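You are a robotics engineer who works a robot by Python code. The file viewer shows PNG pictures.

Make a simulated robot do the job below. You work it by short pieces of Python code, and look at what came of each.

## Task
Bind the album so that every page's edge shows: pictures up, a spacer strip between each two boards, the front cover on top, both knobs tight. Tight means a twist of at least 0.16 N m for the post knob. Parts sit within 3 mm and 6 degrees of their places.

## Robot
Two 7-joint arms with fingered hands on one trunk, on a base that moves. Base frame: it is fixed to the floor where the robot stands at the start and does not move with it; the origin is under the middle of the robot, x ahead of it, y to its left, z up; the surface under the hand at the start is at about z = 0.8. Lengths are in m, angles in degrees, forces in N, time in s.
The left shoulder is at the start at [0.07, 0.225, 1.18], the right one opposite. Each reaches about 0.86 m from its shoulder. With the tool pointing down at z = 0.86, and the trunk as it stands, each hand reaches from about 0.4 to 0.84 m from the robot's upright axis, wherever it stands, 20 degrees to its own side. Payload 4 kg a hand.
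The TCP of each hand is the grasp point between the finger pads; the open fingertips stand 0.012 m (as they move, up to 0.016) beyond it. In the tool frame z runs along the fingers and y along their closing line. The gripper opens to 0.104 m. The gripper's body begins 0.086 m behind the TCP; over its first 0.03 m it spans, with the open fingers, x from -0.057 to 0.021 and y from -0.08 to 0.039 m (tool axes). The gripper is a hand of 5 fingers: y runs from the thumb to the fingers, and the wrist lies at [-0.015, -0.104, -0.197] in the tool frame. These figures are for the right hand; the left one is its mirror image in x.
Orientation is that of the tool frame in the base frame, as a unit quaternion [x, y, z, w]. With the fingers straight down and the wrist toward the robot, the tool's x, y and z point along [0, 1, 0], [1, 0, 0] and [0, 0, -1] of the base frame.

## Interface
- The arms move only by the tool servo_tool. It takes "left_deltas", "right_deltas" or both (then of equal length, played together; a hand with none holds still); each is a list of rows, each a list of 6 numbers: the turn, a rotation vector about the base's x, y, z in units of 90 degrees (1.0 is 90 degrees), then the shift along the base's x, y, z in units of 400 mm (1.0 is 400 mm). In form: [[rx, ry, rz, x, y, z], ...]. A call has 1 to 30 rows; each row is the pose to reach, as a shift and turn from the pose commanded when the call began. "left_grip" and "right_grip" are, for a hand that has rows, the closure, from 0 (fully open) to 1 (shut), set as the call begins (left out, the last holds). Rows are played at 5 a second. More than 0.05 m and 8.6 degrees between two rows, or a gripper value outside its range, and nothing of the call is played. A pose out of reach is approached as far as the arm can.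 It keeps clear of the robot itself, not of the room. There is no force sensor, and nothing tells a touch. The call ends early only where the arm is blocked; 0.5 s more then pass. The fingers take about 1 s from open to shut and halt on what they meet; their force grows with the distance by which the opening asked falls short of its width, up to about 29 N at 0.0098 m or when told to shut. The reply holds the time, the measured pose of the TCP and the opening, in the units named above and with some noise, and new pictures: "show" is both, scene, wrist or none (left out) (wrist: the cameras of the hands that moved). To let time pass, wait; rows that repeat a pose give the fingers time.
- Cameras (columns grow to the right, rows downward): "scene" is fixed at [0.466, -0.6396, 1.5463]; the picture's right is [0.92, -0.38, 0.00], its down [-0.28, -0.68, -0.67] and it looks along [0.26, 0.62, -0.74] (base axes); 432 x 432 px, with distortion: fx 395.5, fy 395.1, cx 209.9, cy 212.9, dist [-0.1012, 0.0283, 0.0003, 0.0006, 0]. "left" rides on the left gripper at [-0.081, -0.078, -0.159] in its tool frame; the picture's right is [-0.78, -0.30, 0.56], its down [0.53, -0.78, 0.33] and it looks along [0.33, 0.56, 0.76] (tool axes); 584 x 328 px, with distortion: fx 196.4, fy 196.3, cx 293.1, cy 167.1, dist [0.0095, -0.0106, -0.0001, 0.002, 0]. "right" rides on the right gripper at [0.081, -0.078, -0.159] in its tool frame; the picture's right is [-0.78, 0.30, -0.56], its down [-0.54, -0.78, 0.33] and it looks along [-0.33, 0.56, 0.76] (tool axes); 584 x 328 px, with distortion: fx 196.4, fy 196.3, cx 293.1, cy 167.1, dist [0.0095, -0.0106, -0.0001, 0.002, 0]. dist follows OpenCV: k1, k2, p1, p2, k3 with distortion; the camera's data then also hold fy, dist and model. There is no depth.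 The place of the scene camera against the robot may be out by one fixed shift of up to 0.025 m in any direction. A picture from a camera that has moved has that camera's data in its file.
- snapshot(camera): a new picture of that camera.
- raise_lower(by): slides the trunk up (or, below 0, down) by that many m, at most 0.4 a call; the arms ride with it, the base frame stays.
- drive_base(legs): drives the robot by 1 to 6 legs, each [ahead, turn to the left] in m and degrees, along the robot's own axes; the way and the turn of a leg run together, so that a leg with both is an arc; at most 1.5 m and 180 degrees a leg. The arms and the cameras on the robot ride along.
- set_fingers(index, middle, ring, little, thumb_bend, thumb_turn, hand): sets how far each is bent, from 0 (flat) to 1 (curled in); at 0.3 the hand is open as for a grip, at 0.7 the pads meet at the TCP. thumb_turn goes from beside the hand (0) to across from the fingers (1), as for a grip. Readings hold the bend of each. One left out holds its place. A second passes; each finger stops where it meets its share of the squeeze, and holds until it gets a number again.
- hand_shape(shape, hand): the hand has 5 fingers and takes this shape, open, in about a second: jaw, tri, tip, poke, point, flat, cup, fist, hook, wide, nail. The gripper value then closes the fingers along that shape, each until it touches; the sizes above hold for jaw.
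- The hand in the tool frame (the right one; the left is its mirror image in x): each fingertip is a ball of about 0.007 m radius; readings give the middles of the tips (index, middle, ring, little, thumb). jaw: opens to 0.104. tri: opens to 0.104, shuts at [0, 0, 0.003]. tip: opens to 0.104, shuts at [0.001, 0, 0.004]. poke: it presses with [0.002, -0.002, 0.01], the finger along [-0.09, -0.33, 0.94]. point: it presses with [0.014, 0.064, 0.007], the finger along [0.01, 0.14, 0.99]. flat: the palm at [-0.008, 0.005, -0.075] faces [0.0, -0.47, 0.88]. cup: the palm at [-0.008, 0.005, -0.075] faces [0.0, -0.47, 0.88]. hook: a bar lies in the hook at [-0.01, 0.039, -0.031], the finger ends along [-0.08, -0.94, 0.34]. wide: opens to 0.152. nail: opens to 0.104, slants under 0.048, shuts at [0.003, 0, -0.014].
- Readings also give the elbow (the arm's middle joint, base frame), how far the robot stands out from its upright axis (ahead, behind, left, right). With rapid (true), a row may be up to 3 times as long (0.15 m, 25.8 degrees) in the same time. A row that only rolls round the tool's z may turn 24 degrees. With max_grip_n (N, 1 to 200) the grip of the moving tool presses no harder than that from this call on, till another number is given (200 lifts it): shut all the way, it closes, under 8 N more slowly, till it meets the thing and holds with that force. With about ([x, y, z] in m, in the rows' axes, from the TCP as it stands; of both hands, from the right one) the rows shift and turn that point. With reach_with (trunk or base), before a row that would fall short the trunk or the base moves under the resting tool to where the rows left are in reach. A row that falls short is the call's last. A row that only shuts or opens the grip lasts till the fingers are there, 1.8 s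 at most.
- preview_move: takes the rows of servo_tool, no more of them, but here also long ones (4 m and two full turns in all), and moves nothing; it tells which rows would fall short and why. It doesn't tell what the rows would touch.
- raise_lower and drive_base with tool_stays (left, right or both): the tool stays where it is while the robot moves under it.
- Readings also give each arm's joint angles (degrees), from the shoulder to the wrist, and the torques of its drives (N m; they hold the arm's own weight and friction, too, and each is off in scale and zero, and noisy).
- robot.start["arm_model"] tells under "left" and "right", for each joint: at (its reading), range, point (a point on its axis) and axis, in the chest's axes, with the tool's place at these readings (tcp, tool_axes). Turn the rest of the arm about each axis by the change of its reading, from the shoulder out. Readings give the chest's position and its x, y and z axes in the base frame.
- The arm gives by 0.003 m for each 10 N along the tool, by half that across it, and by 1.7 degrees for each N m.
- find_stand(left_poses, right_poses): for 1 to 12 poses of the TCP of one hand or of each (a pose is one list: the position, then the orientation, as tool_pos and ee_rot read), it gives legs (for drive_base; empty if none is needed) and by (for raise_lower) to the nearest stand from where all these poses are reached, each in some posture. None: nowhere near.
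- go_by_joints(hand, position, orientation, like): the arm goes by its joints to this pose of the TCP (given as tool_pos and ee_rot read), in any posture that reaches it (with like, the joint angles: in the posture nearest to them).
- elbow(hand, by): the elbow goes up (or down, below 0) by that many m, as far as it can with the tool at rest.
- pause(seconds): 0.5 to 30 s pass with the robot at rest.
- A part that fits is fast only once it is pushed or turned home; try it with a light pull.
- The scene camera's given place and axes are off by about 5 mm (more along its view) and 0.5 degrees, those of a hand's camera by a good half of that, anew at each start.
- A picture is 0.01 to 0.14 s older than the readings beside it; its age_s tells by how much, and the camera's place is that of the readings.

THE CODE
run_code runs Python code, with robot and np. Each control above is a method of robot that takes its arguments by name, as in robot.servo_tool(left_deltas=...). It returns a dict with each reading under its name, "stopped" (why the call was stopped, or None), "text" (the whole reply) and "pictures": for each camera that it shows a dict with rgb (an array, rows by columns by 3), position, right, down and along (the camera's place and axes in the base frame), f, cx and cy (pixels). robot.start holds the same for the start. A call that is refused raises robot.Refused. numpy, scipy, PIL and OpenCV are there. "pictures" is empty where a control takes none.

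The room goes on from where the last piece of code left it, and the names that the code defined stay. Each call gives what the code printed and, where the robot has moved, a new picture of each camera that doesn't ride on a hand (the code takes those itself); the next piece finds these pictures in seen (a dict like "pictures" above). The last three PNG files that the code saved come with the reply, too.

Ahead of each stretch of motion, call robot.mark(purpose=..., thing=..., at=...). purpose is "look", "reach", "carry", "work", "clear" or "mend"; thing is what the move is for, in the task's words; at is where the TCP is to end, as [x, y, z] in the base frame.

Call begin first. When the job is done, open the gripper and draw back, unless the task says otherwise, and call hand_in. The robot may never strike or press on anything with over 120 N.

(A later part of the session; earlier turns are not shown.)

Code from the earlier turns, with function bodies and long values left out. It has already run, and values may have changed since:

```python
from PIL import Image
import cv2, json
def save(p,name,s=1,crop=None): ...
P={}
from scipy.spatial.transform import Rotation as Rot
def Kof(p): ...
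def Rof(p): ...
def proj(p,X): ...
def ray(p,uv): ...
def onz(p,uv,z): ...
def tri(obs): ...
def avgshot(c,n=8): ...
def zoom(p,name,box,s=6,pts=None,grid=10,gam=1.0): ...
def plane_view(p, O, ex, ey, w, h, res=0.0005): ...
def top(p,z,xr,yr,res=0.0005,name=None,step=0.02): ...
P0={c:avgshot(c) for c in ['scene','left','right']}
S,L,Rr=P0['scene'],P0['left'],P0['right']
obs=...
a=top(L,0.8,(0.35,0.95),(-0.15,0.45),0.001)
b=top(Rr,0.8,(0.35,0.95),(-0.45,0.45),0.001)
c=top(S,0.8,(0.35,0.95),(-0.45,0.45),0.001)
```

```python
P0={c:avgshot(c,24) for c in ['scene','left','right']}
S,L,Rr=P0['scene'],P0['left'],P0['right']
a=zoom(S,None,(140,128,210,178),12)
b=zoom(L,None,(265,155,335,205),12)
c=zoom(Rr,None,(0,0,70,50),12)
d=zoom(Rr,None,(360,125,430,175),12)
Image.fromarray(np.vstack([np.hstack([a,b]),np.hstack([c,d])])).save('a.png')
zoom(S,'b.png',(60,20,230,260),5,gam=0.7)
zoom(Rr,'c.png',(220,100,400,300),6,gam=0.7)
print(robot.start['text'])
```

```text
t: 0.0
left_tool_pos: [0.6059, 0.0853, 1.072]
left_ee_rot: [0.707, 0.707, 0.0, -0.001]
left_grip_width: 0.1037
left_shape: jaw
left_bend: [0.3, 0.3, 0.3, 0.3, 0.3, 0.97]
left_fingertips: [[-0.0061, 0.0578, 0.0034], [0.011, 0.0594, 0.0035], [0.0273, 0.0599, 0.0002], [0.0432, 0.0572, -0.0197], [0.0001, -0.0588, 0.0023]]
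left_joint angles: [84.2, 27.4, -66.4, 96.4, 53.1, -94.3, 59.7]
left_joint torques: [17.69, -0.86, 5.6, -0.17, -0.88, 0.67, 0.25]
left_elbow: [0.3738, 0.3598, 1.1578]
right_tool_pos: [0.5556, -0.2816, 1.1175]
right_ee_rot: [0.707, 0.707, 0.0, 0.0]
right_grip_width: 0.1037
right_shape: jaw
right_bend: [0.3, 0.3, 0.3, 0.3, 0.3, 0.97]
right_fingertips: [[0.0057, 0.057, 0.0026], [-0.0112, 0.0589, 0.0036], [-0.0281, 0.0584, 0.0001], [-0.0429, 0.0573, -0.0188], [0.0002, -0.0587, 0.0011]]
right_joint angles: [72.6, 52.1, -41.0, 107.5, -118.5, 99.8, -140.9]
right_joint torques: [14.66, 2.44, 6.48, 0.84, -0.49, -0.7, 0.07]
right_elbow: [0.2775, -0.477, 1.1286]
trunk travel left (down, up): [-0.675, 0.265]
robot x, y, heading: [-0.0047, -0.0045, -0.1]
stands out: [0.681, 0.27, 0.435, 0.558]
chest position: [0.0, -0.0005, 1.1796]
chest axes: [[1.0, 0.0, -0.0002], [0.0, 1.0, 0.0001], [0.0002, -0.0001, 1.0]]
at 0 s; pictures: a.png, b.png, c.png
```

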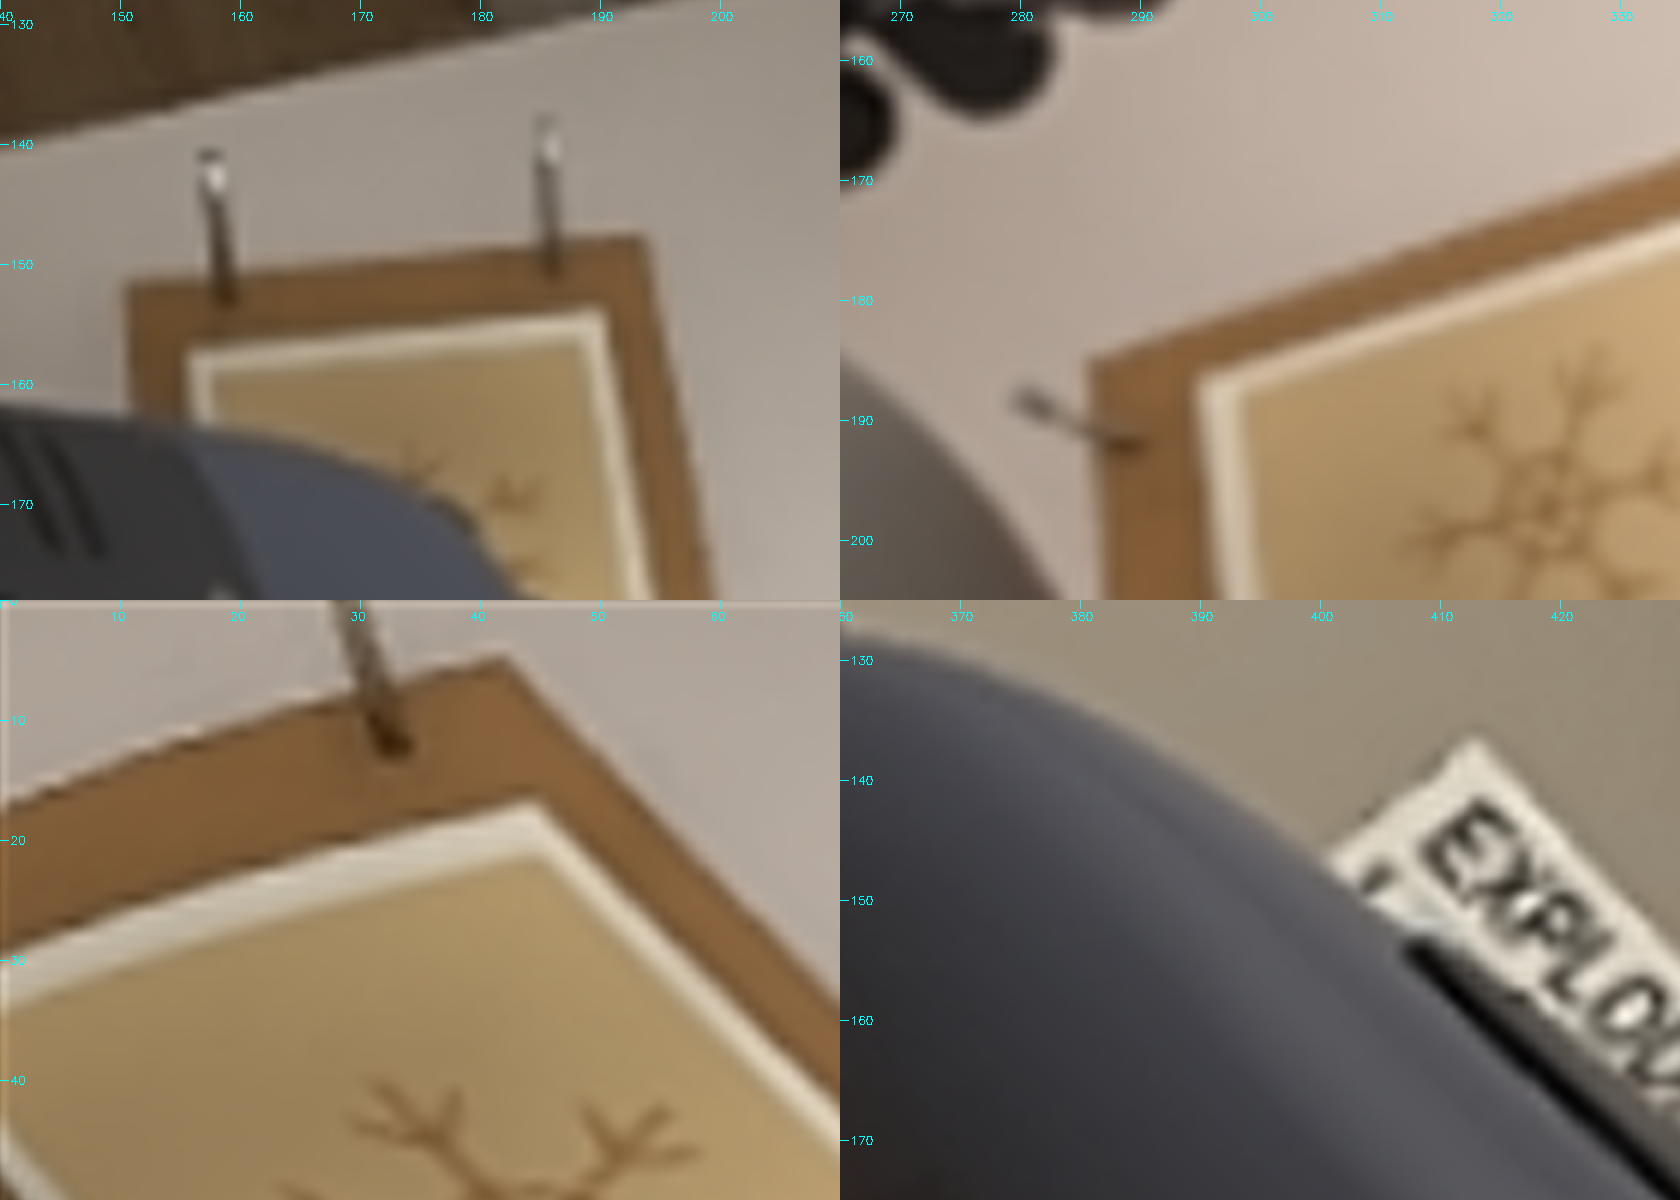

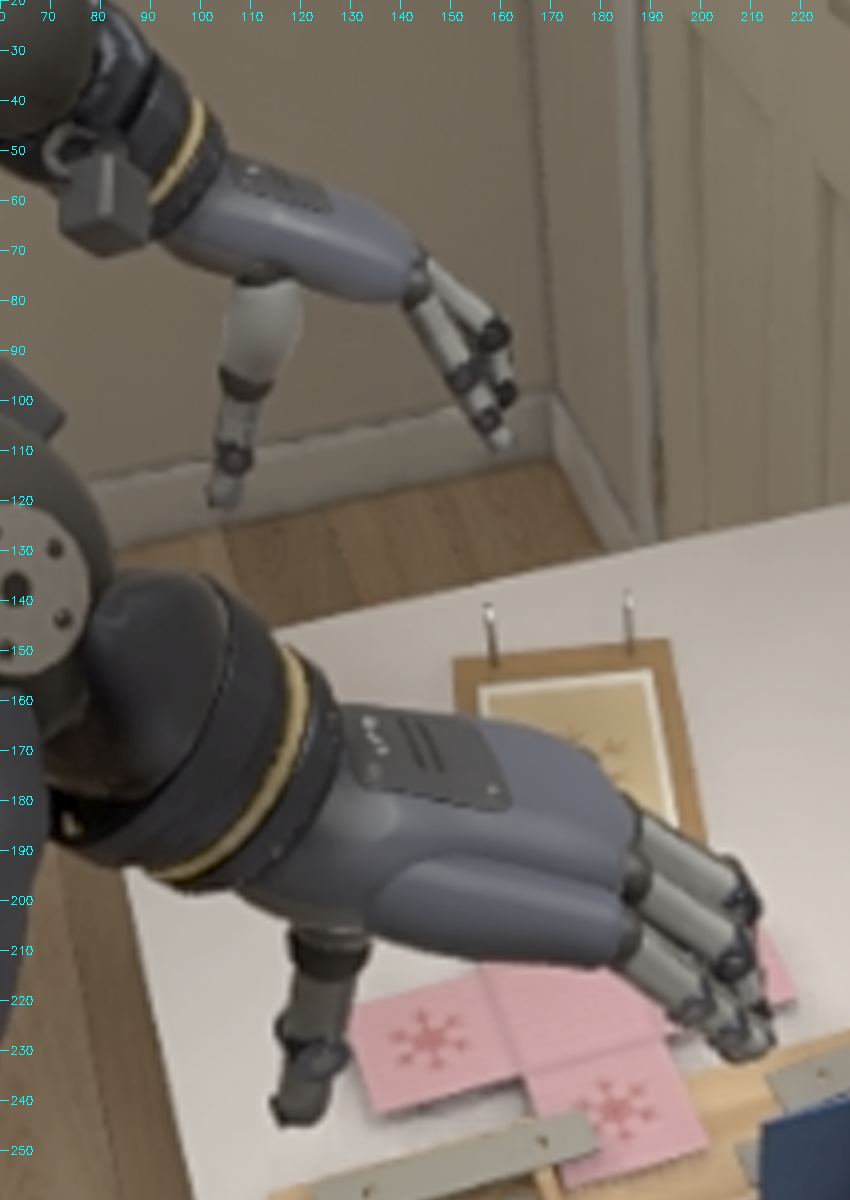

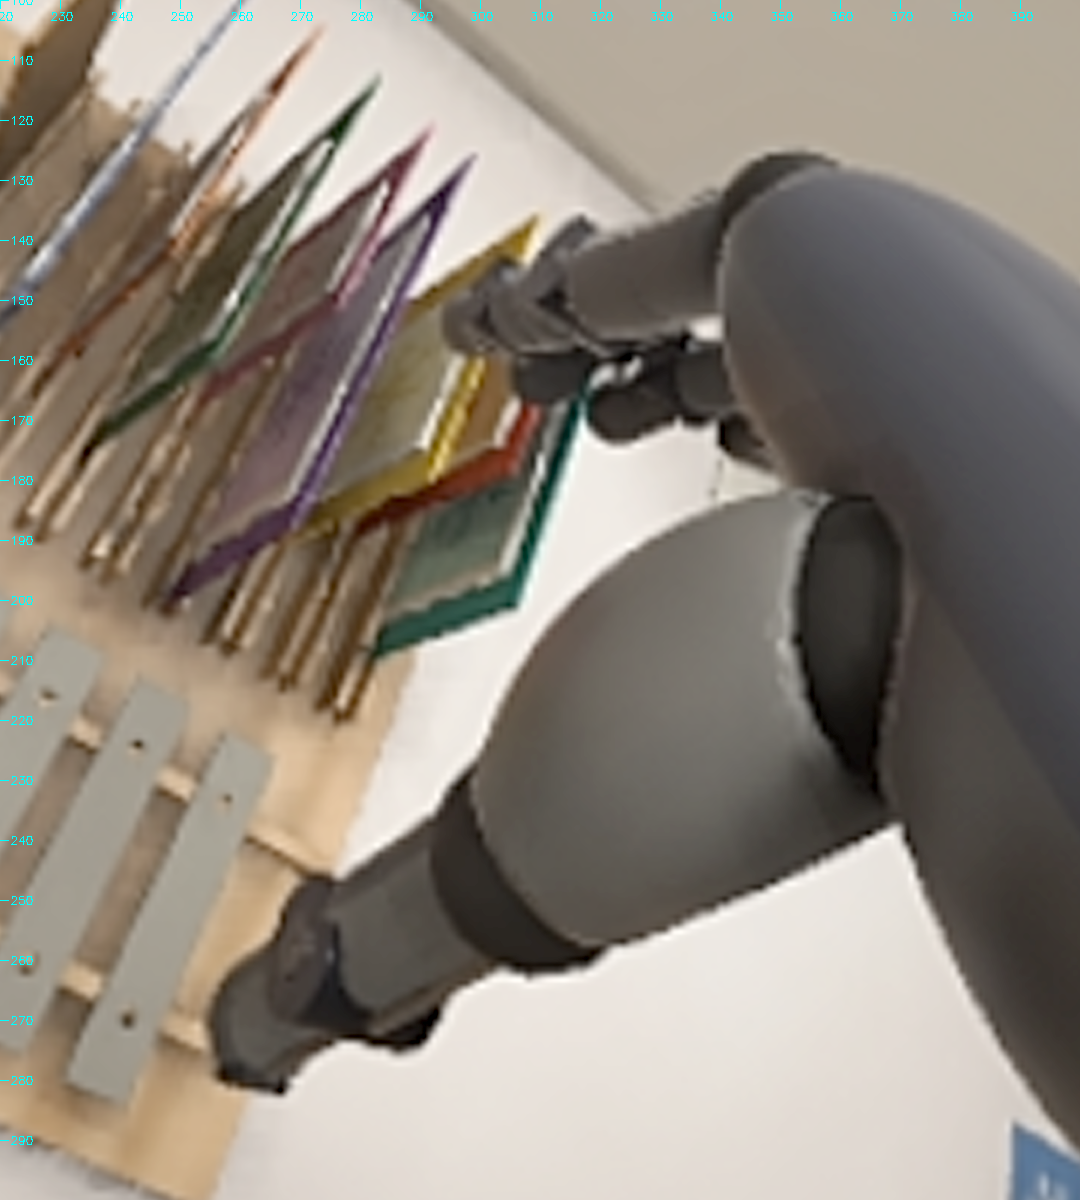

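```python
AM=robot.start['arm_model']
def fk(hand,q,full=False):
    m=AM[hand]; R=np.eye(3); t=np.zeros(3); pts=[];axs=[]
    for i in range(7):
        a=np.array(m['axis'][i]);a=a/np.linalg.norm(a);p=np.array(m['point'][i])
        pts.append(R@p+t);axs.append(R@a)
        Ri=Rot.from_rotvec(a*np.radians(q[i]-m['at'][i])).as_matrix()
        t=R@(p-Ri@p)+t; R=R@Ri
    T=np.array(m['tool_axes']).T
    if full: return R@np.array(m['tcp'])+t,R@T,np.array(pts),np.array(axs)
    return R@np.array(m['tcp'])+t,R@T
st=robot.start
def pose(r,h): return np.array(r[h+'_tool_pos']),Rot.from_quat(r[h+'_ee_rot']).as_matrix()
a=[]
for h,cam in(('left',L),('right',Rr)):
    p,R=pose(st,h)
    tips=p+np.array(st[h+'_fingertips'])@R.T
    print(h,'own',proj(cam,tips).round(1).tolist()); print(h,'scene',proj(S,tips).round(1).tolist())
    print('mount',(cam['position']-p)@R,(Rof(cam)@R))
    a.append(tips)
zoom(S,'a.png',(90,70,230,260),6,pts=proj(S,np.vstack(a)),gam=.7)
zoom(L,'b.png',(230,120,350,290),6,pts=proj(L,a[0]),gam=.7)
zoom(Rr,'c.png',(240,120,360,290),6,pts=proj(Rr,a[1]),gam=.7)
r=robot.snapshot(camera='left'); print(r.keys())
import os; print(os.listdir('.'))
```

```text
left own [[285.8, 156.2], [274.4, 163.3], [262.4, 169.3], [240.9, 172.9], [318.5, 266.0]]
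left scene [[167.0, 109.0], [165.3, 104.9], [163.1, 99.9], [159.1, 88.8], [113.6, 119.3]]
mount [-0.0808 -0.0794 -0.1589] [[-0.7769 -0.2958  0.5559]
 [ 0.5345 -0.7765  0.3338]
 [ 0.3329  0.5564  0.7613]]
right own [[300.2, 156.9], [311.2, 164.0], [323.7, 171.0], [344.3, 173.4], [267.0, 267.2]]
right scene [[207.1, 213.0], [212.8, 221.1], [217.1, 227.8], [220.8, 226.8], [131.8, 238.5]]
mount [ 0.0798 -0.0777 -0.1583] [[-0.7766  0.2965 -0.5558]
 [-0.5346 -0.777   0.3324]
 [-0.3333  0.5553  0.7619]]
dict_keys(['stopped', 'text', 'taken', 'pictures'])
['now.json', '.link', 'r.png', '.new', 'a.png', '.mark', 'c.png', 's.png', '.shown', 'l.png', 'printed.txt', 'pics', 'b.png']
at 0 s; pictures: a.png, b.png, c.png
```

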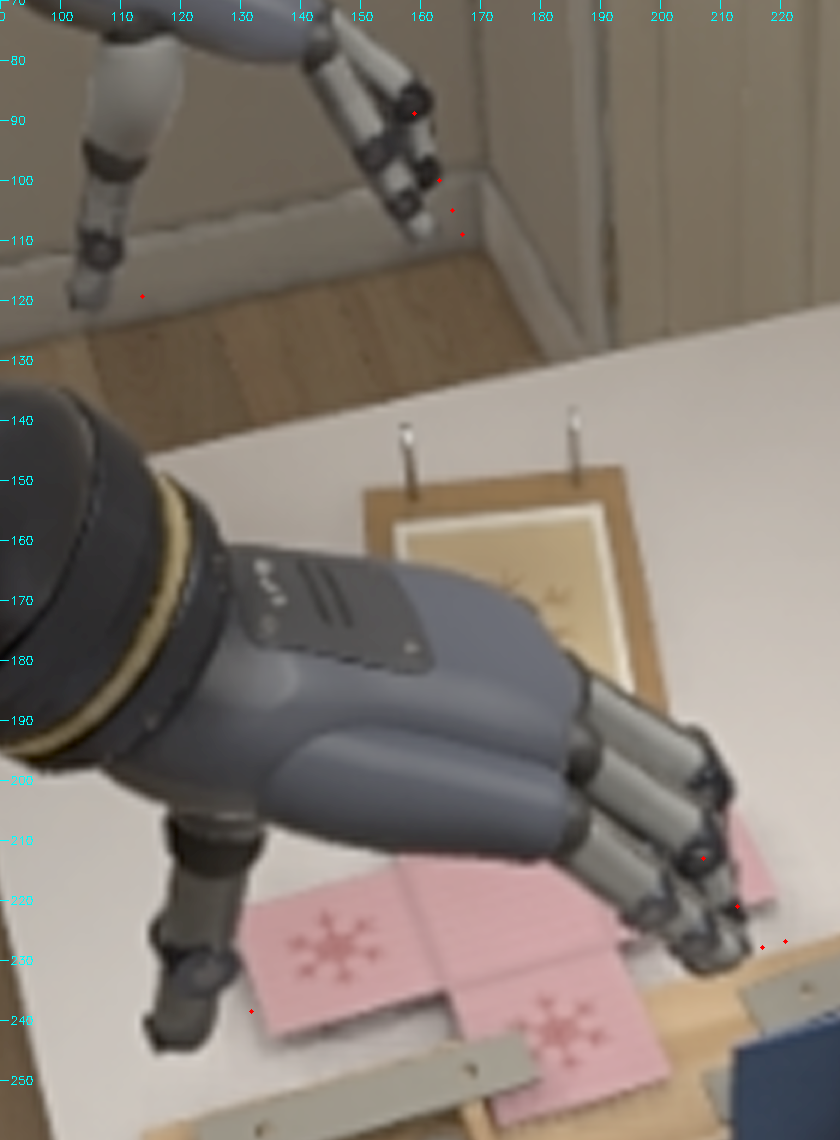

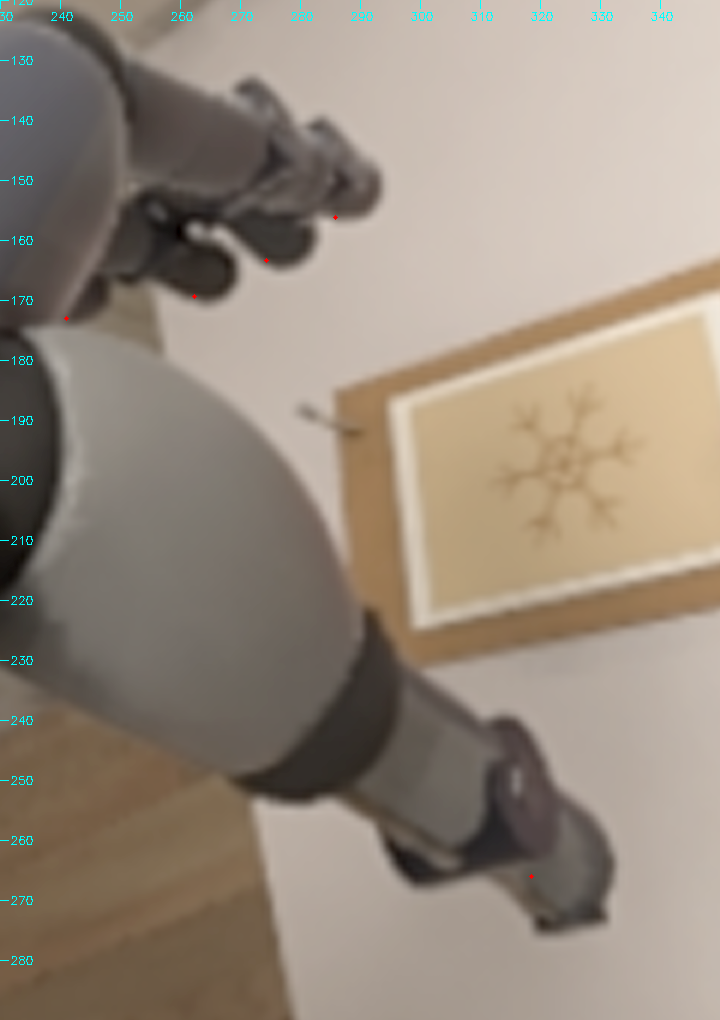

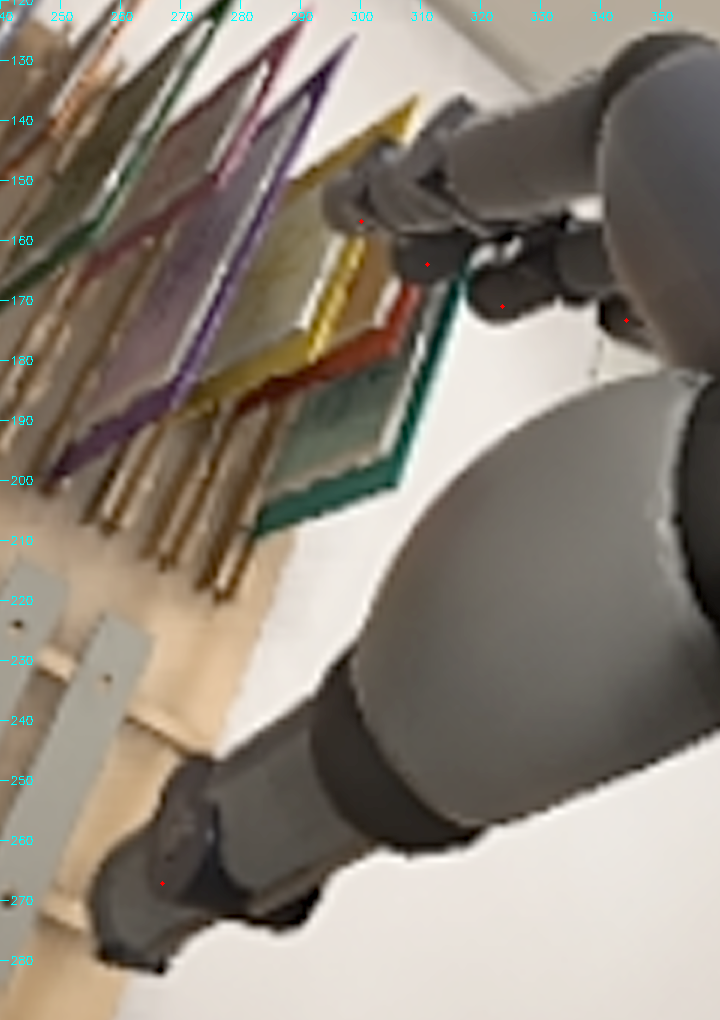

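```python
from scipy.optimize import least_squares
CAL={c:np.zeros(6) for c in('scene','left','right')}
def corr(p,c,extra=None):
    R=Rof(p); q=dict(p)
    c=np.array(c,float)+(0 if extra is None else extra)
    R2=Rot.from_rotvec(c[:3]).as_matrix()@R
    q['position']=np.array(p['position'])+R.T@c[3:6]
    q['right'],q['down'],q['along']=R2
    return q
VIEWS={}  # name -> (cam, picture)
OBS=[]    # (view, point, uv, sigma)
KNOWN={}  # point -> (xyz, sigma)
CONS=[]   # functions of point dict -> residual list
PT={}
def addview(n,cam,p): VIEWS[n]=(cam,p)
def V(n):
    cam,p=VIEWS[n]; return corr(p,CAL[cam],VX.get(n))
VX={}
def ba(verbose=True,vs=(0.0006,0.0003)):
    names=sorted({o[1] for o in OBS}); vn=[v for v in VIEWS if VIEWS[v][0]!='scene' and any(o[0]==v for o in OBS)]
    for n in names:
        if n not in PT:
            ob=[(V(o[0]),np.array(o[2])) for o in OBS if o[1]==n]
            PT[n]=np.array(KNOWN[n][0],float) if n in KNOWN else (tri(ob)[0] if len(ob)>1 else onz(ob[0][0],ob[0][1],0.83)[0])
    cams=['scene','left','right']
    x0=np.r_[np.concatenate([CAL[c] for c in cams]),np.concatenate([VX.get(v,np.zeros(6)) for v in vn]),np.concatenate([PT[n] for n in names])]
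    idx={n:i for i,n in enumerate(names)}
    byv={}
    for o in OBS: byv.setdefault(o[0],[]).append(o)
    byv={v:(np.array([idx[o[1]] for o in os_]),np.array([o[2] for o in os_],float),np.array([o[3] for o in os_],float)) for v,os_ in byv.items()}
    def un(x):
        return {c:x[6*i:6*i+6] for i,c in enumerate(cams)},{v:x[18+6*i:24+6*i] for i,v in enumerate(vn)},x[18+6*len(vn):].reshape(-1,3)
    def f(x):
        C,X,Pn=un(x); r=[]
        for v,(ii,uv,sg) in byv.items():
            cam,p=VIEWS[v]; q=corr(p,C[cam],X.get(v))
            r.append(((proj(q,Pn[ii])-uv)/sg[:,None]).ravel())
        r.append(C['scene']/np.r_[[0.009]*3,[0.015]*3])
        for c in cams[1:]: r.append(C[c]/np.r_[[0.005]*3,[0.003,0.003,0.004]])
        for v in vn: r.append(X[v]/np.r_[[vs[0]]*3,[vs[1]]*3])
        D={n:Pn[i] for n,i in idx.items()}
        for n,(xyz,sg) in KNOWN.items():
            if n in idx: r.append((D[n]-xyz)/sg)
        for g in CONS: r.append(np.atleast_1d(g(D)))
        return np.concatenate(r)
    s=least_squares(f,x0,x_scale=0.001,loss='soft_l1',f_scale=2.0,max_nfev=40)
    C,X,Pn=un(s.x); CAL.update(C); VX.update(X); PT.update({n:Pn[i].copy() for n,i in idx.items()})
    cov=np.linalg.pinv(s.jac.T@s.jac); sd=np.sqrt(np.diag(cov)); 
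    global SD; SD={n:sd[18+6*len(vn)+3*i:21+6*len(vn)+3*i] for n,i in idx.items()}
    if verbose:
        print('cost',2*s.cost,'n',len(s.fun)-len(s.x))
        for i,c in enumerate(cams): print(c,np.degrees(CAL[c][:3]).round(2),(CAL[c][3:]*1000).round(1),'sd',np.degrees(sd[6*i:6*i+3]).round(2),(sd[6*i+3:6*i+6]*1000).round(1))
        for o in OBS:
            e=proj(V(o[0]),PT[o[1]])[0]-o[2]
            if np.abs(e).max()>2.5*o[3]: print('  big',o[0],o[1],e.round(2))
def show(names=None):
    for n in (names or sorted(PT)): print(n,PT[n].round(4),(SD.get(n,np.zeros(3))*1000).round(1))
addview('S','scene',S);addview('L0','left',L);addview('R0','right',Rr)
vm=dict(scene='S',left='L0',right='R0')
obs.update({
's2n':dict(scene=(142.4,287.2),right=(148.2,223.8)),
's3n':dict(scene=(147.2,303),right=(169,234)),
's4n':dict(scene=(152.3,319.8),right=(188.8,243.3)),'s4f':dict(scene=(190.2,307.5),right=(212.3,206.7)),
's5n':dict(scene=(157.5,337.2),right=(207.3,252)),'s5f':dict(scene=(196.7,324),right=(227.8,215.7)),
's6n':dict(scene=(163.3,356.1),right=(224.7,260.7)),'s6f':dict(scene=(203.4,342.2),right=(242.9,224)),
's7n':dict(scene=(168.9,377.1),right=(241.3,270)),'s7f':dict(scene=(210.4,362.1),right=(257.7,233)),
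'bcFL':dict(scene=(193.7,147.6),left=(285.5,184.8),right=(42,4.6)),
'bcFR':dict(left=(357.2,160.8),right=(118.7,81)),
'phFL':dict(scene=(190.3,154),left=(294.8,186.3),right=(44.7,16.6)),
'pFb':dict(scene=(186,150.8),left=(289.3,192),right=(32.5,12)),
'pFt':dict(scene=(185.4,137.7),left=(279.2,187.6)),
'pNb':dict(scene=(159,153)),'pNt':dict(scene=(157.4,140.5)),
'bcNL':dict(scene=(150.4,151.7)),
'bsnow':dict(left=(324.2,196.8),right=(44.5,53.8)),
'pk1':dict(scene=(146,227.7),left=(433.4,217.2),right=(76.3,153)),
'pk2':dict(scene=(183.2,241.8),left=(449.8,162.6),right=(146.8,148)),
'pk3':dict(left=(389.2,153),right=(139,104.8)),
'pk4':dict(left=(373.5,198.6),right=(71,102.3)),
'orTF':dict(scene=(302,231.2),right=(273.6,104.3)),'orTN':dict(scene=(240.6,248.8),left=(539.6,18.8),right=(249,141)),
'grTF':dict(scene=(309.2,242),right=(283.2,112.6)),'grTN':dict(scene=(235.4,264.8),left=(580.6,13.4),right=(256.6,158.4)),
'piTF':dict(scene=(317,254.2),right=(292,120.8)),'piTN':dict(scene=(265.2,269.8),right=(276.3,150)),
'puTF':dict(scene=(323,262.2),right=(299,125.6)),'puTN':dict(scene=(227.6,294),right=(270.3,185.5)),
'yeTF':dict(scene=(333.8,279.4),right=(309.8,135.6)),'yeTN':dict(scene=(261.8,303.2),right=(293,179)),
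'reTF':dict(scene=(343,292.4)),'reTN':dict(scene=(282,314),right=(305.5,178.3)),
'teTF':dict(scene=(349.4,302.4)),'teTN':dict(scene=(261.6,334),right=(306.2,201)),
})
for k,o in obs.items():
    for c,uv in o.items(): OBS.append((vm[c],k,np.array(uv,float),0.7 if('T' in k or k[0] in 'tb') else 0.4))
pl,Rl=pose(st,'left');pr,Rr_=pose(st,'right')
tipn=np.array([[0.006,0.058,0.003],[-0.011,0.059,0.004],[-0.028,0.0595,0],[0,-0.059,0.002]])
for i,(ul,ur) in enumerate([((288,150.5),(299.5,153.5)),((276.5,159),(311.3,162)),((263.8,165),(323.3,168.3))]):
    KNOWN['Lt%d'%i]=(pl+Rl@(tipn[i]*[-1,1,1]),0.002);KNOWN['Rt%d'%i]=(pr+Rr_@tipn[i],0.002)
    OBS.append(('L0','Lt%d'%i,np.array(ul),0.5));OBS.append(('R0','Rt%d'%i,np.array(ur),0.5))
    CONS.append(lambda D,i=i:(((D['Lt%d'%i]-pl)@Rl)*[-1,1,1]-((D['Rt%d'%i]-pr)@Rr_))/0.0008)
KNOWN['Lt3']=(pl+Rl@tipn[3],0.003);KNOWN['Rt3']=(pr+Rr_@tipn[3],0.003)
OBS+= [('S','Lt3',np.array((105,117.5)),1),('S','Rt3',np.array((120.5,239)),1),('S','Lt0',np.array((160,107.5)),1)]
def same(names,ax,sg): 
    def g(D):
        v=np.array([D[n][ax] for n in names]); return (v-v.mean())/sg
    return g
SH=['s%d%s'%(i,e) for i in range(1,8) for e in 'nf']
CONS+=[same(SH,2,0.0002),same(['f1n','f1f','f2n','f2f'],2,0.0002),same(['tNL','tFL','tNR'],2,0.0005),same(['knobA','knobB'],2,0.0002),same(['bcFL','bcFR','bcNL','pFb','pNb'],2,0.0005),same(['pFt','pNt'],2,0.0002),
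 same(['pFt','pFb'],0,0.0002),same(['pFt','pFb'],1,0.0002),same(['pNt','pNb'],0,0.0002),same(['pNt','pNb'],1,0.0002),
 same([a+b for a in('cov','blu','or','gr','pi','pu','ye','re','te') for b in('TF','TN')],2,0.0005),same(['pk1','pk2','pk3','pk4'],2,0.001)]
def samelen(prs,sg):
    def g(D):
        v=np.array([np.linalg.norm(D[a]-D[b]) for a,b in prs]); return (v-v.mean())/sg
    return g
CONS.append(samelen([('s%dn'%i,'s%df'%i) for i in range(1,8)]+[('f1n','f1f'),('f2n','f2f'),('pNb','pFb')],0.0002))
ba();show()
print(np.linalg.norm(PT['s1n']-PT['s1f']))
```

```text
cost 91.39104586828671 n 176
scene [-0.14  0.28 -0.1 ] [13.2 -2.6 20.3] sd [0.18 0.22 0.19] [3.4 2.8 4.4]
left [ 0.27 -0.01  0.2 ] [-1.9  4.8  2.4] sd [0.22 0.21 0.14] [1.2 1.2 1.9]
right [ 0.11 -0.08 -0.07] [0.  2.2 5.5] sd [0.19 0.19 0.13] [1.2 1.1 1.8]
  big S teTF [-0.06 -2.69]
Lt0 [0.6631 0.0784 1.0693] [1.1 0.9 1.2]
Lt1 [0.6644 0.0964 1.0676] [1.1 1.  1.2]
Lt2 [0.665  0.1129 1.0713] [1.1 1.  1.2]
Lt3 [0.5453 0.0871 1.0728] [2.  2.9 2.5]
Rt0 [ 0.6129 -0.2749  1.1149] [1.1 0.9 1.2]
Rt1 [ 0.6142 -0.2929  1.1134] [1.1 1.  1.2]
Rt2 [ 0.6146 -0.3091  1.1167] [1.1 1.  1.2]
Rt3 [ 0.4974 -0.278   1.1185] [1.7 3.  3.1]
bcFL [0.7847 0.228  0.8212] [3.6 3.7 4.9]
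bcFR [0.7353 0.0362 0.8211] [3.2 1.9 4.9]
bcNL [0.6627 0.257  0.8212] [3.3 5.1 4.9]
bluH [ 0.8232 -0.2139  0.9212] [3.3 1.4 3.6]
bluTF [ 0.8334 -0.2158  0.9451] [3.5 1.6 3.1]
bluTN [ 0.6599 -0.2086  0.9452] [2.1 1.2 3.1]
bsnow [0.6966 0.139  0.827 ] [3.4 3.9 6.5]
covTF [ 0.8371 -0.17    0.9451] [3.3 1.1 3.1]
covTN [ 0.7424 -0.1667  0.9452] [2.6 1.  3.1]
f1f [ 0.8125 -0.1042  0.8234] [3.2 1.  4.1]
f1n [ 0.734  -0.1065  0.8234] [2.6 0.9 4.1]
f2f [ 0.7821 -0.147   0.8234] [2.9 1.  4.1]
f2n [ 0.7038 -0.1408  0.8234] [2.4 0.9 4.1]
grTF [ 0.8318 -0.2741  0.9452] [3.5 1.8 3.1]
grTN [ 0.6813 -0.2683  0.9454] [2.2 1.5 3.1]
knobA [ 0.4984 -0.1359  0.8322] [1.4 0.9 3.9]
knobB [ 0.576  -0.1376  0.8322] [1.7 0.8 3.9]
orTF [ 0.8334 -0.2454  0.9452] [3.5 1.6 3.1]
orTN [ 0.7055 -0.2398  0.9455] [2.4 1.3 3.1]
pFb [0.7593 0.2231 0.8211] [3.2 3.5 4.8]
pFt [0.7593 0.2231 0.8659] [3.2 3.5 4.5]
pNb [0.6831 0.2419 0.8212] [2.7 4.  4.9]
pNt [0.6831 0.2418 0.8659] [2.7 4.  4.5]
phFL [0.7644 0.2024 0.8228] [3.4 3.7 5.2]
piTF [ 0.8298 -0.3037  0.9451] [3.5 2.  3.1]
piTN [ 0.7262 -0.2975  0.9453] [2.7 1.8 3.1]
pk1 [ 0.5717 -0.0173  0.8249] [1.6 1.1 4. ]
pk2 [ 0.6384 -0.0895  0.8248] [2.  0.8 4. ]
pk3 [ 0.7109 -0.0232  0.8247] [2.5 1.1 4.1]
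pk4 [0.6438 0.0493 0.8247] [2.  1.6 4.1]
puTF [ 0.8303 -0.324   0.9452] [3.5 2.  3.1]
puTN [ 0.6453 -0.317   0.9453] [2.4 2.  3.1]
reTF [ 0.827  -0.3921  0.9452] [3.7 2.6 3.1]
reTN [ 0.7101 -0.3863  0.9452] [2.6 2.4 3.1]
s1f [ 0.5998 -0.0998  0.8314] [1.7 0.8 3.9]
s1n [ 0.5212 -0.0966  0.8314] [1.5 0.9 3.9]
s2f [ 0.5964 -0.1779  0.8314] [1.8 0.9 3.9]
s2n [ 0.5179 -0.1751  0.8314] [1.5 1.  3.9]
s3f [ 0.5947 -0.2171  0.8314] [1.8 1.1 3.9]
s3n [ 0.5162 -0.2139  0.8314] [1.5 1.2 3.9]
s4f [ 0.5933 -0.256   0.8314] [1.8 1.4 3.9]
s4n [ 0.5148 -0.2529  0.8314] [1.5 1.4 3.9]
s5f [ 0.5918 -0.2942  0.8314] [1.8 1.7 3.9]
s5n [ 0.5133 -0.2915  0.8314] [1.6 1.7 3.9]
s6f [ 0.5901 -0.3334  0.8314] [1.8 1.9 3.9]
s6n [ 0.5115 -0.3308  0.8314] [1.6 1.9 3.9]
s7f [ 0.587  -0.374   0.8314] [1.9 2.2 3.9]
s7n [ 0.5084 -0.3714  0.8314] [1.7 2.2 3.9]
tFL [ 0.8488 -0.0857  0.8173] [3.9 1.4 4.3]
tNL [ 0.4793 -0.0707  0.8173] [1.5 1.1 4.2]
tNR [ 0.4645 -0.4302  0.8172] [1.9 2.8 4.2]
teTF [ 0.8287 -0.4085  0.9453] [4.4 4.3 3.1]
teTN [ 0.6628 -0.4047  0.9452] [2.3 2.5 3.1]
yeTF [ 0.8275 -0.3625  0.9451] [3.5 2.3 3.1]
yeTN [ 0.6889 -0.3562  0.9453] [2.5 2.2 3.1]
0.07857121519962047
at 0 s; pictures: none, as the robot has not moved
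```

```python
def Rz(a): return Rot.from_euler('z',a,degrees=True).as_matrix()
def Rax(ax,a): ax=np.array(ax,float); return Rot.from_rotvec(ax/np.linalg.norm(ax)*np.radians(a)).as_matrix()
def frame(y,z):
    z=np.array(z,float);z/=np.linalg.norm(z);y=np.array(y,float);y=y-z*(y@z);y/=np.linalg.norm(y)
    return np.c_[np.cross(y,z),y,z]
def ik(hand,p,R,q0,chest=(0,0,1.18),head=0,it=60):
    Rc=Rz(head); p=Rc.T@(np.array(p)-chest); R=Rc.T@R
    rg=np.array(AM[hand]['range']); q=np.array(q0,float); mid=rg.mean(1); half=(rg[:,1]-rg[:,0])/2
    for i in range(it):
        pp,RR,pts,axs=fk(hand,q,True)
        e=np.r_[p-pp,0.3*Rot.from_matrix(R@RR.T).as_rotvec()]
        J=np.vstack([np.cross(axs,pp-pts).T,0.3*axs.T])
        Ji=J.T@np.linalg.inv(J@J.T+1e-4*np.eye(6))
        s=(q-mid)/half; g=-0.15*s**5
        dq=Ji@e+(np.eye(7)-np.linalg.pinv(J)@J)@g
        m=np.abs(dq).max(); dq*=min(1,0.3/max(m,1e-9))
        q=np.clip(q+np.degrees(dq),rg[:,0],rg[:,1])
        if np.linalg.norm(e)<2e-4 and m<3e-3: break
    pp,RR,pts,axs=fk(hand,q,True)
    err=np.linalg.norm(np.r_[p-pp,0.3*Rot.from_matrix(R@RR.T).as_rotvec()])
    marg=np.minimum(q-rg[:,0],rg[:,1]-q).min()
    return q,err,marg,Rc@pts[3]+chest
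def interp(p0,R0,p1,R1,n):
    rv=Rot.from_matrix(R1@R0.T).as_rotvec()
    return [(p0+(p1-p0)*t,Rot.from_rotvec(rv*t).as_matrix()@R0) for t in np.arange(1,n+1)/n]
A=np.array([0.721,0.2325,0.866]);ex=np.array([0.971,-0.240,0]);ex/=np.linalg.norm(ex);ez=np.array([0,0,1.]);eu=np.cross(ez,ex)
def pagepick(al): return frame([0,-1,0],[np.cos(np.radians(al)),0,-np.sin(np.radians(al))])
def pageplace(al,th,ln):
    R=frame(-ez,np.cos(np.radians(al))*eu-np.sin(np.radians(al))*ex); T=Rax(ex,-th)
    return A+T@(-(ln-0.038)*eu+0.03*ex),T@R
qR=st['right_joint angles'];qL=st['left_joint angles']
seq=[('s1',np.array([0.56,-0.098,0.83]),frame([0,1,0],-ez)),('sA',A,frame(eu,-ez)),('pu',np.array([0.67,-0.32,0.915]),pagepick(20)),('puA',)+pageplace(20,15,0.185),
 ('s7',np.array([0.548,-0.372,0.83]),frame([0,1,0],-ez)),('sA',A,frame(eu,-ez)),('te',np.array([0.69,-0.41,0.915]),pagepick(20)),('teA',)+pageplace(20,15,0.166),('cov',np.array([0.765,-0.17,0.915]),pagepick(20)),('covA',)+pageplace(20,20,0.095),('f1',np.array([0.773,-0.105,0.82]),frame([0,1,0],-ez))]
for chest,head in [((0.12,0,1.18),0),((0.13,0.02,1.15),15),((0.14,0.05,1.15),25)]:
    print(chest,head)
    q=np.array(qR);p,R=pose(st,'right');p=Rz(head)@(p-[0,0,1.18])+chest;R=Rz(head)@R
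    for n,p1,R1 in seq:
        worst=0;mm=999
        for pp,RR in interp(p,R,p1,R1,8):
            q,e,m,el=ik('right',pp,RR,q,chest,head,25);worst=max(worst,e);mm=min(mm,m)
        print(' ',n,q.round(0),'err %.3f worst %.3f marg %.0f'%(e,worst,mm),el.round(2));p,R=p1,R1
```

```text
(0.12, 0, 1.18) 0
  s1 [  61.   46.  -79.  105.  -89.   55. -172.] err 0.255 worst 0.255 marg 0 [ 0.41 -0.45  1.06]
  sA [  76.  -23.  -75.   11.  -85.   53. -172.] err 0.322 worst 0.322 marg 0 [ 0.48 -0.08  1.11]
  pu [  17.  -23.   42.  130. -164.   25. -158.] err 0.282 worst 0.282 marg 0 [ 0.29 -0.11  0.89]
  puA [ 70.  13. -77.  60. -76.  68. -57.] err 0.000 worst 0.206 marg 0 [ 0.5  -0.28  1.08]
  s7 [  27.   54.  -20.   83.  -87.   91. -172.] err 0.473 worst 0.473 marg 0 [ 0.3  -0.49  1.01]
  sA [  76.  -23.  -75.   11.  -85.   52. -172.] err 0.322 worst 0.407 marg 0 [ 0.48 -0.08  1.11]
  te [  29.  -23.   58.  118. -164.   34. -152.] err 0.162 worst 0.162 marg 0 [ 0.35 -0.11  0.91]
  teA [ 70.  10. -76.  56. -77.  68. -57.] err 0.000 worst 0.194 marg 0 [ 0.5  -0.26  1.07]
  cov [  93.   12. -135.   94. -148.   98.   38.] err 0.000 worst 0.000 marg 12 [ 0.52 -0.28  1.19]
  covA [ 75.  -9. -82.  29. -72.  70. -63.] err 0.000 worst 0.000 marg 14 [ 0.5  -0.15  1.1 ]
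  f1 [  70.    8.  -59.   23.  -85.   75. -172.] err 0.496 worst 0.496 marg 0 [ 0.5  -0.26  1.08]
(0.13, 0.02, 1.15) 15
  s1 [  50.   74.  -68.  121.  -86.   50. -172.] err 0.241 worst 0.241 marg 0 [ 0.42 -0.46  1.08]
  sA [  81.   13.  -91.   67.  -91.   47. -172.] err 0.095 worst 0.196 marg 0 [ 0.58 -0.15  1.1 ]
  pu [  27.  -23.   67.  140. -164.   37. -153.] err 0.232 worst 0.232 marg 0 [ 0.37 -0.03  0.88]
  puA [ 63.  42. -66.  86. -80.  68. -44.] err 0.000 worst 0.207 marg 0 [ 0.53 -0.32  1.04]
  s7 [ -13.   54.   31.   92.  -87.  102. -172.] err 0.477 worst 0.477 marg 0 [ 0.3  -0.45  0.97]
  sA [  81.   13.  -91.   67.  -91.   47. -172.] err 0.095 worst 0.407 marg 0 [ 0.58 -0.15  1.1 ]
  te [  32.  -23.   75.  126. -164.   47. -148.] err 0.056 worst 0.056 marg 0 [ 0.39 -0.03  0.89]
  teA [ 63.  39. -65.  84. -82.  68. -44.] err 0.000 worst 0.155 marg 0 [ 0.54 -0.3   1.03]
  cov [  99.   38. -138.  114. -152.  107.   41.] err 0.000 worst 0.000 marg 8 [ 0.56 -0.3   1.18]
  covA [ 76.  27. -84.  70. -74.  63. -43.] err 0.000 worst 0.000 marg 16 [ 0.57 -0.23  1.08]
  f1 [  57.   39.  -47.   59.  -88.   78. -172.] err 0.406 worst 0.406 marg 0 [ 0.53 -0.31  1.02]
(0.14, 0.05, 1.15) 25
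  s1 [  70.   96.  -96.  127.  -75.   39. -172.] err 0.303 worst 0.303 marg 0 [ 0.43 -0.43  1.15]
  sA [  86.   35. -100.   87.  -94.   41. -172.] err 0.031 worst 0.234 marg 0 [ 0.63 -0.16  1.13]
  pu [  28.  -23.   85.  138. -164.   47. -147.] err 0.062 worst 0.062 marg 0 [0.39 0.04 0.88]
  puA [ 41.  59. -42.  99. -83.  71. -43.] err 0.000 worst 0.122 marg 0 [ 0.53 -0.32  1.02]
  s7 [ 145.  130. -124.   88.  -85.  104. -172.] err 0.523 worst 0.523 marg 0 [ 0.32 -0.41  0.98]
  sA [  86.   35.  -99.   87.  -94.   41. -172.] err 0.031 worst 0.448 marg 0 [ 0.63 -0.16  1.13]
  te [  17.   -9.   80.  126. -164.   51. -132.] err 0.022 worst 0.022 marg 0 [ 0.37 -0.05  0.84]
  teA [ 43.  56. -44.  97. -84.  71. -42.] err 0.000 worst 0.078 marg 0 [ 0.54 -0.3   1.02]
  cov [  93.   64. -133.  124. -164.  112.   35.] err 0.013 worst 0.013 marg 0 [ 0.56 -0.32  1.15]
  covA [ 73.  49. -83.  88. -75.  59. -38.] err 0.000 worst 0.000 marg 3 [ 0.6  -0.24  1.08]
  f1 [  36.   55.  -25.   72.  -87.   81. -172.] err 0.398 worst 0.398 marg 0 [ 0.53 -0.31  1.  ]
at 0 s; pictures: none, as the robot has not moved
```

```python
def zero_model(hand):
    p,R,pts,axs=fk(hand,np.zeros(7),True); return p,R,pts,axs
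for h in('left','right'):
    p,R,pts,axs=zero_model(h); print(h,p,'\n',R.round(2),'\n',np.c_[pts,axs].round(3))
```

```text
left [ 0.0345  0.21   -0.8601] 
 [[ 0.   0.8 -0.6]
 [ 1.  -0.   0. ]
 [-0.  -0.6 -0.8]] 
 [[ 0.07   0.155  0.     0.    -1.     0.   ]
 [ 0.07   0.225  0.     1.     0.     0.   ]
 [ 0.07   0.225 -0.099 -0.     0.     1.   ]
 [ 0.09   0.225 -0.33  -0.    -1.     0.   ]
 [ 0.07   0.225 -0.429 -0.    -0.     1.   ]
 [ 0.07   0.225 -0.64  -0.    -1.     0.   ]
 [ 0.07   0.225 -0.695 -0.     0.     1.   ]]
right [ 0.0346 -0.2101 -0.8601] 
 [[ 0.   0.8 -0.6]
 [ 1.  -0.  -0. ]
 [-0.  -0.6 -0.8]] 
 [[ 0.07  -0.155  0.     0.    -1.     0.   ]
 [ 0.07  -0.225  0.    -1.    -0.    -0.   ]
 [ 0.07  -0.225 -0.099  0.    -0.    -1.   ]
 [ 0.09  -0.225 -0.33   0.    -1.     0.   ]
 [ 0.07  -0.225 -0.429  0.    -0.    -1.   ]
 [ 0.07  -0.225 -0.64   0.    -1.     0.   ]
 [ 0.07  -0.225 -0.695  0.    -0.    -1.   ]]
at 0 s; pictures: none, as the robot has not moved
```

```python
T0=np.array([[0,0.7986,-0.6018],[1,0,0],[0,-0.6018,-0.7986]])
def wrist_of(h,p,R): return p+R@np.array([-0.015 if h=='right' else 0.015,-0.104,-0.197])
def allik(h,p,R,chest=(0,0,1.18),head=0,sw=np.arange(-180,180,5)):
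    sg=1 if h=='left' else -1
    Rc=Rz(head); p=Rc.T@(np.array(p)-chest); R=Rc.T@R
    Sh=np.array([0.0698,0.225*sg,0]); W=wrist_of(h,p,R); d=np.linalg.norm(W-Sh)
    a=np.array([0.02,0,-0.33]);b=np.array([-0.02,0,-0.31]);la=np.linalg.norm(a);lb=np.linalg.norm(b)
    c=(d*d-la*la-lb*lb)/(2*la*lb)
    if abs(c)>1: return []
    q4=np.degrees(np.arccos(c))+np.degrees(np.arctan(0.02/0.33)+np.arctan(0.02/0.31))
    R4=Rax([0,-1,0],q4); w0=a+R4@b; n=(W-Sh)/d
    e1=np.array([0,0,-1.])-n*(-n[2]);e1/=np.linalg.norm(e1);e2=np.cross(n,e1)*(-sg)
    n0=w0/d; f0=a-n0*(a@n0);f0/=np.linalg.norm(f0); B0=np.c_[n0,f0,np.cross(n0,f0)]
    rg=np.array(AM[h]['range']); out=[]
    for s in sw:
        f=np.cos(np.radians(s))*e1+np.sin(np.radians(s))*e2
        Ru=np.c_[n,f,np.cross(n,f)]@B0.T
        y,x,z=Rot.from_matrix(Ru).as_euler('YXZ',degrees=True)
        Rw=(Ru@R4).T@R@T0.T
        al,be,ga=Rot.from_matrix(Rw).as_euler('ZYZ',degrees=True)
        wr=lambda v:(v+180)%360-180
        for (yy,xx,zz) in((y,x,z),(y+180,180-x,z+180)):
            for br,(aa,bb,gg) in enumerate(((al,be,ga),(al+180,-be,ga+180))):
                q=np.array([wr(-yy),wr(sg*xx),wr(sg*zz),q4,wr(sg*aa),-bb,wr(sg*gg)])
                m=np.minimum(q-rg[:,0],rg[:,1]-q).min()
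                if m>0: out.append((s,br,m,q,Rc@(Sh+Ru@a)+chest))
    return out
import warnings; warnings.filterwarnings('ignore')
def summ(h,n,p,R,chest,head):
    o=allik(h,p,R,chest,head)
    for br in(0,1):
        oo=[x for x in o if x[1]==br and -20<=x[0]<=130]
        if oo:
            b=max(oo,key=lambda x:x[2]); print(' ',n,'q6-' if br==0 else 'q6+','sw',[int(x[0]) for x in oo][0],[int(x[0]) for x in oo][-1],len(oo),'best',b[0],'m%.0f'%b[2],b[3].round(0),b[4].round(2))
        else: print(' ',n,br,'none')
for h in('left','right'):
    p,R=pose(st,h); o=allik(h,p,R); b=min(o,key=lambda x:np.abs(x[3]-st[h+'_joint angles']).sum()); print(b,st[h+'_joint angles'])
for chest,head in [((0.12,0,1.18),0),((0.14,0.03,1.12),15)]:
    print(chest,head)
    for n,p1,R1 in seq: summ('right',n,p1,R1,np.array(chest),head)
    for n,p1,R1 in seq:
        if n[0] in 'sf': summ('left',n+'L',p1,R1@Rz(180),np.array(chest),head)
```

```text
(np.int64(-70), 0, np.float64(19.86552541753086), array([ 83.1414,  26.6046, -64.9004,  95.8423,  51.9999, -95.1345,  58.6443]), array([0.3718, 0.3566, 1.1522])) [84.2, 27.4, -66.4, 96.4, 53.1, -94.3, 59.7]
(np.int64(-60), 1, np.float64(16.553622093078104), array([  74.0042,   52.9514,  -43.1989,  107.4839, -117.5945,   98.4464, -140.2006]), array([ 0.2754, -0.4801,  1.1362])) [72.6, 52.1, -41.0, 107.5, -118.5, 99.8, -140.9]
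(0.12, 0, 1.18) 0
  s1 q6- sw -20 0 5 best -20 m13 [  20.   14.  -16.  107.   56. -102.  -54.] [ 0.32 -0.3   0.88]
  s1 q6+ sw -20 0 5 best -20 m13 [  20.   14.  -16.  107. -124.  102.  126.] [ 0.32 -0.3   0.88]
  sA 0 none
  sA 1 none
  pu q6- sw -20 25 10 best -20 m25 [ -1.  17. -13. 119. -44. -70. 135.] [ 0.21 -0.32  0.86]
  pu q6+ sw -20 25 10 best -20 m25 [ -1.  17. -13. 119. 136.  70. -45.] [ 0.21 -0.32  0.86]
  puA q6- sw -20 20 9 best -20 m21 [ 50.  -2. -27.  60.  58. -94. 119.] [ 0.45 -0.2   0.98]
  puA q6+ sw -20 20 9 best -20 m21 [  50.   -2.  -27.   60. -122.   94.  -61.] [ 0.45 -0.2   0.98]
  s7 0 none
  s7 q6+ sw 90 130 9 best 120 m20 [ 96.  -3. 125.  92.  87.  92.   4.] [ 0.52 -0.22  1.2 ]
  sA 0 none
  sA 1 none
  te q6- sw -20 30 11 best -20 m30 [ -0.  17.   3. 114. -33. -57. 126.] [ 0.21 -0.32  0.86]
  te q6+ sw -20 30 11 best -15 m17 [ -0.  13.   6. 114. 147.  55. -59.] [ 0.21 -0.3   0.86]
  teA q6- sw -20 20 9 best -20 m19 [ 52.  -4. -28.  56.  58. -92. 118.] [ 0.46 -0.19  0.99]
  teA q6+ sw -20 20 9 best -20 m19 [  52.   -4.  -28.   56. -122.   92.  -62.] [ 0.46 -0.19  0.99]
  cov q6- sw -20 20 9 best -20 m27 [ 23.   6. -36.  94. -52. -83. 145.] [ 0.34 -0.25  0.88]
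  cov q6+ sw -20 20 9 best -20 m29 [ 23.   6. -36.  94. 128.  83. -35.] [ 0.34 -0.25  0.88]
  covA q6- sw -20 5 6 best -20 m6 [ 64. -17. -30.  28.  53. -84. 114.] [ 0.48 -0.12  1.06]
  covA q6+ sw -20 5 6 best -20 m6 [  64.  -17.  -30.   28. -127.   84.  -66.] [ 0.48 -0.12  1.06]
  f1 q6- sw -20 130 31 best -20 m28 [ 58.   5. -20.  37.  56. -87. -82.] [ 0.48 -0.25  1.02]
  f1 q6+ sw -20 130 25 best -20 m28 [  58.    5.  -20.   37. -124.   87.   98.] [ 0.48 -0.25  1.02]
  s1L q6- sw -20 15 8 best -20 m22 [ 31.  -1. -40.  93.  46. -88. -38.] [0.37 0.21 0.9 ]
  s1L q6+ sw -20 15 8 best -20 m22 [  31.   -1.  -40.   93. -134.   88.  142.] [0.37 0.21 0.9 ]
  sAL q6- sw -20 130 15 best 130 m14 [  95.   -9.  132.   52.  -98.  -91. -143.] [0.52 0.19 1.2 ]
  sAL q6+ sw -20 130 15 best 130 m14 [ 95.  -9. 132.  52.  82.  91.  37.] [0.52 0.19 1.2 ]
  s7L 0 none
  s7L 1 none
  sAL q6- sw -20 130 15 best 130 m14 [  95.   -9.  132.   52.  -98.  -91. -143.] [0.52 0.19 1.2 ]
  sAL q6+ sw -20 130 15 best 130 m14 [ 95.  -9. 132.  52.  82.  91.  37.] [0.52 0.19 1.2 ]
  f1L 0 none
  f1L 1 none
(0.14, 0.03, 1.12) 15
  s1 q6- sw -20 130 2 best -20 m0 [   8.   21.   12.  126.   66. -115.  -47.] [ 0.36 -0.27  0.82]
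  s1 q6+ sw -20 130 2 best -20 m0 [   8.   21.   12.  126. -114.  115.  133.] [ 0.36 -0.27  0.82]
  sA q6- sw -20 15 8 best -20 m20 [ 51.  -3. -28.  73.  40. -86. -25.] [ 0.52 -0.07  0.93]
  sA q6+ sw -20 5 6 best -15 m17 [  50.   -6.  -24.   73. -144.   88.  153.] [ 0.51 -0.06  0.92]
  pu q6- sw -20 130 11 best -20 m6 [-16.  12.  19. 138. -32. -70. 120.] [ 0.22 -0.26  0.81]
  pu q6+ sw -20 130 11 best -20 m6 [-16.  12.  19. 138. 148.  70. -60.] [ 0.22 -0.26  0.81]
  puA q6- sw -20 -10 3 best -20 m7 [  39.   16.  -12.   91.   64. -108.  134.] [ 0.5  -0.2   0.89]
  puA q6+ sw -20 -10 3 best -20 m7 [  39.   16.  -12.   91. -116.  108.  -46.] [ 0.5  -0.2   0.89]
  s7 q6- sw 100 120 5 best 100 m2 [  89.   13.  106.  101.  -93. -111.  170.] [ 0.6  -0.18  1.11]
  s7 q6+ sw 100 130 7 best 130 m27 [111.  22. 119. 101.  70.  88.  -6.] [ 0.58 -0.23  1.22]
  sA q6- sw -20 15 8 best -20 m20 [ 51.  -3. -28.  73.  40. -86. -25.] [ 0.52 -0.07  0.93]
  sA q6+ sw -20 5 6 best -15 m17 [  50.   -6.  -24.   73. -144.   88.  153.] [ 0.51 -0.06  0.92]
  te q6- sw -20 130 31 best -20 m15 [-12.  13.  37. 129. -14. -59. 107.] [ 0.24 -0.26  0.8 ]
  te q6+ sw 100 130 7 best 115 m1 [  95.   -8.  128.  129. -163.   67.  139.] [ 0.58 -0.06  1.14]
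  teA q6- sw -20 -5 4 best -20 m9 [  40.   15.  -14.   88.   63. -106.  134.] [ 0.5  -0.19  0.89]
  teA q6+ sw -20 -5 4 best -20 m9 [  40.   15.  -14.   88. -117.  106.  -46.] [ 0.5  -0.19  0.89]
  cov q6- sw -20 25 10 best -20 m25 [ 11.  16. -15. 119. -49. -90. 132.] [ 0.36 -0.23  0.81]
  cov q6+ sw -20 25 10 best -20 m25 [ 11.  16. -15. 119. 131.  90. -48.] [ 0.36 -0.23  0.81]
  covA q6- sw -20 5 6 best -20 m12 [  48.    7.  -21.   76.   56. -103.  135.] [ 0.52 -0.14  0.91]
  covA q6+ sw -20 5 6 best -20 m12 [  48.    7.  -21.   76. -124.  103.  -45.] [ 0.52 -0.14  0.91]
  f1 q6- sw -20 130 17 best 130 m15 [ 102.   -8.  131.   74.  -88.  -83. -139.] [ 0.57 -0.06  1.18]
  f1 q6+ sw -20 130 17 best 130 m15 [102.  -8. 131.  74.  92.  83.  41.] [ 0.57 -0.06  1.18]
  s1L q6- sw -20 -10 3 best -20 m5 [ 39. -18. -51.  83.  47. -91. -37.] [0.38 0.2  0.89]
  s1L q6+ sw -20 -10 3 best -20 m5 [  39.  -18.  -51.   83. -133.   91.  143.] [0.38 0.2  0.89]
  sAL q6- sw -20 5 6 best -20 m7 [  67.   -2.  -23.   39.   59. -108.  -92.] [0.45 0.33 1.01]
  sAL q6+ sw -20 5 6 best -20 m7 [  67.   -2.  -23.   39. -121.  108.   88.] [0.45 0.33 1.01]
  s7L 0 none
  s7L 1 none
  sAL q6- sw -20 5 6 best -20 m7 [  67.   -2.  -23.   39.   59. -108.  -92.] [0.45 0.33 1.01]
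  sAL q6+ sw -20 5 6 best -20 m7 [  67.   -2.  -23.   39. -121.  108.   88.] [0.45 0.33 1.01]
  f1L 0 none
  f1L 1 none
at 0 s; pictures: none, as the robot has not moved
```

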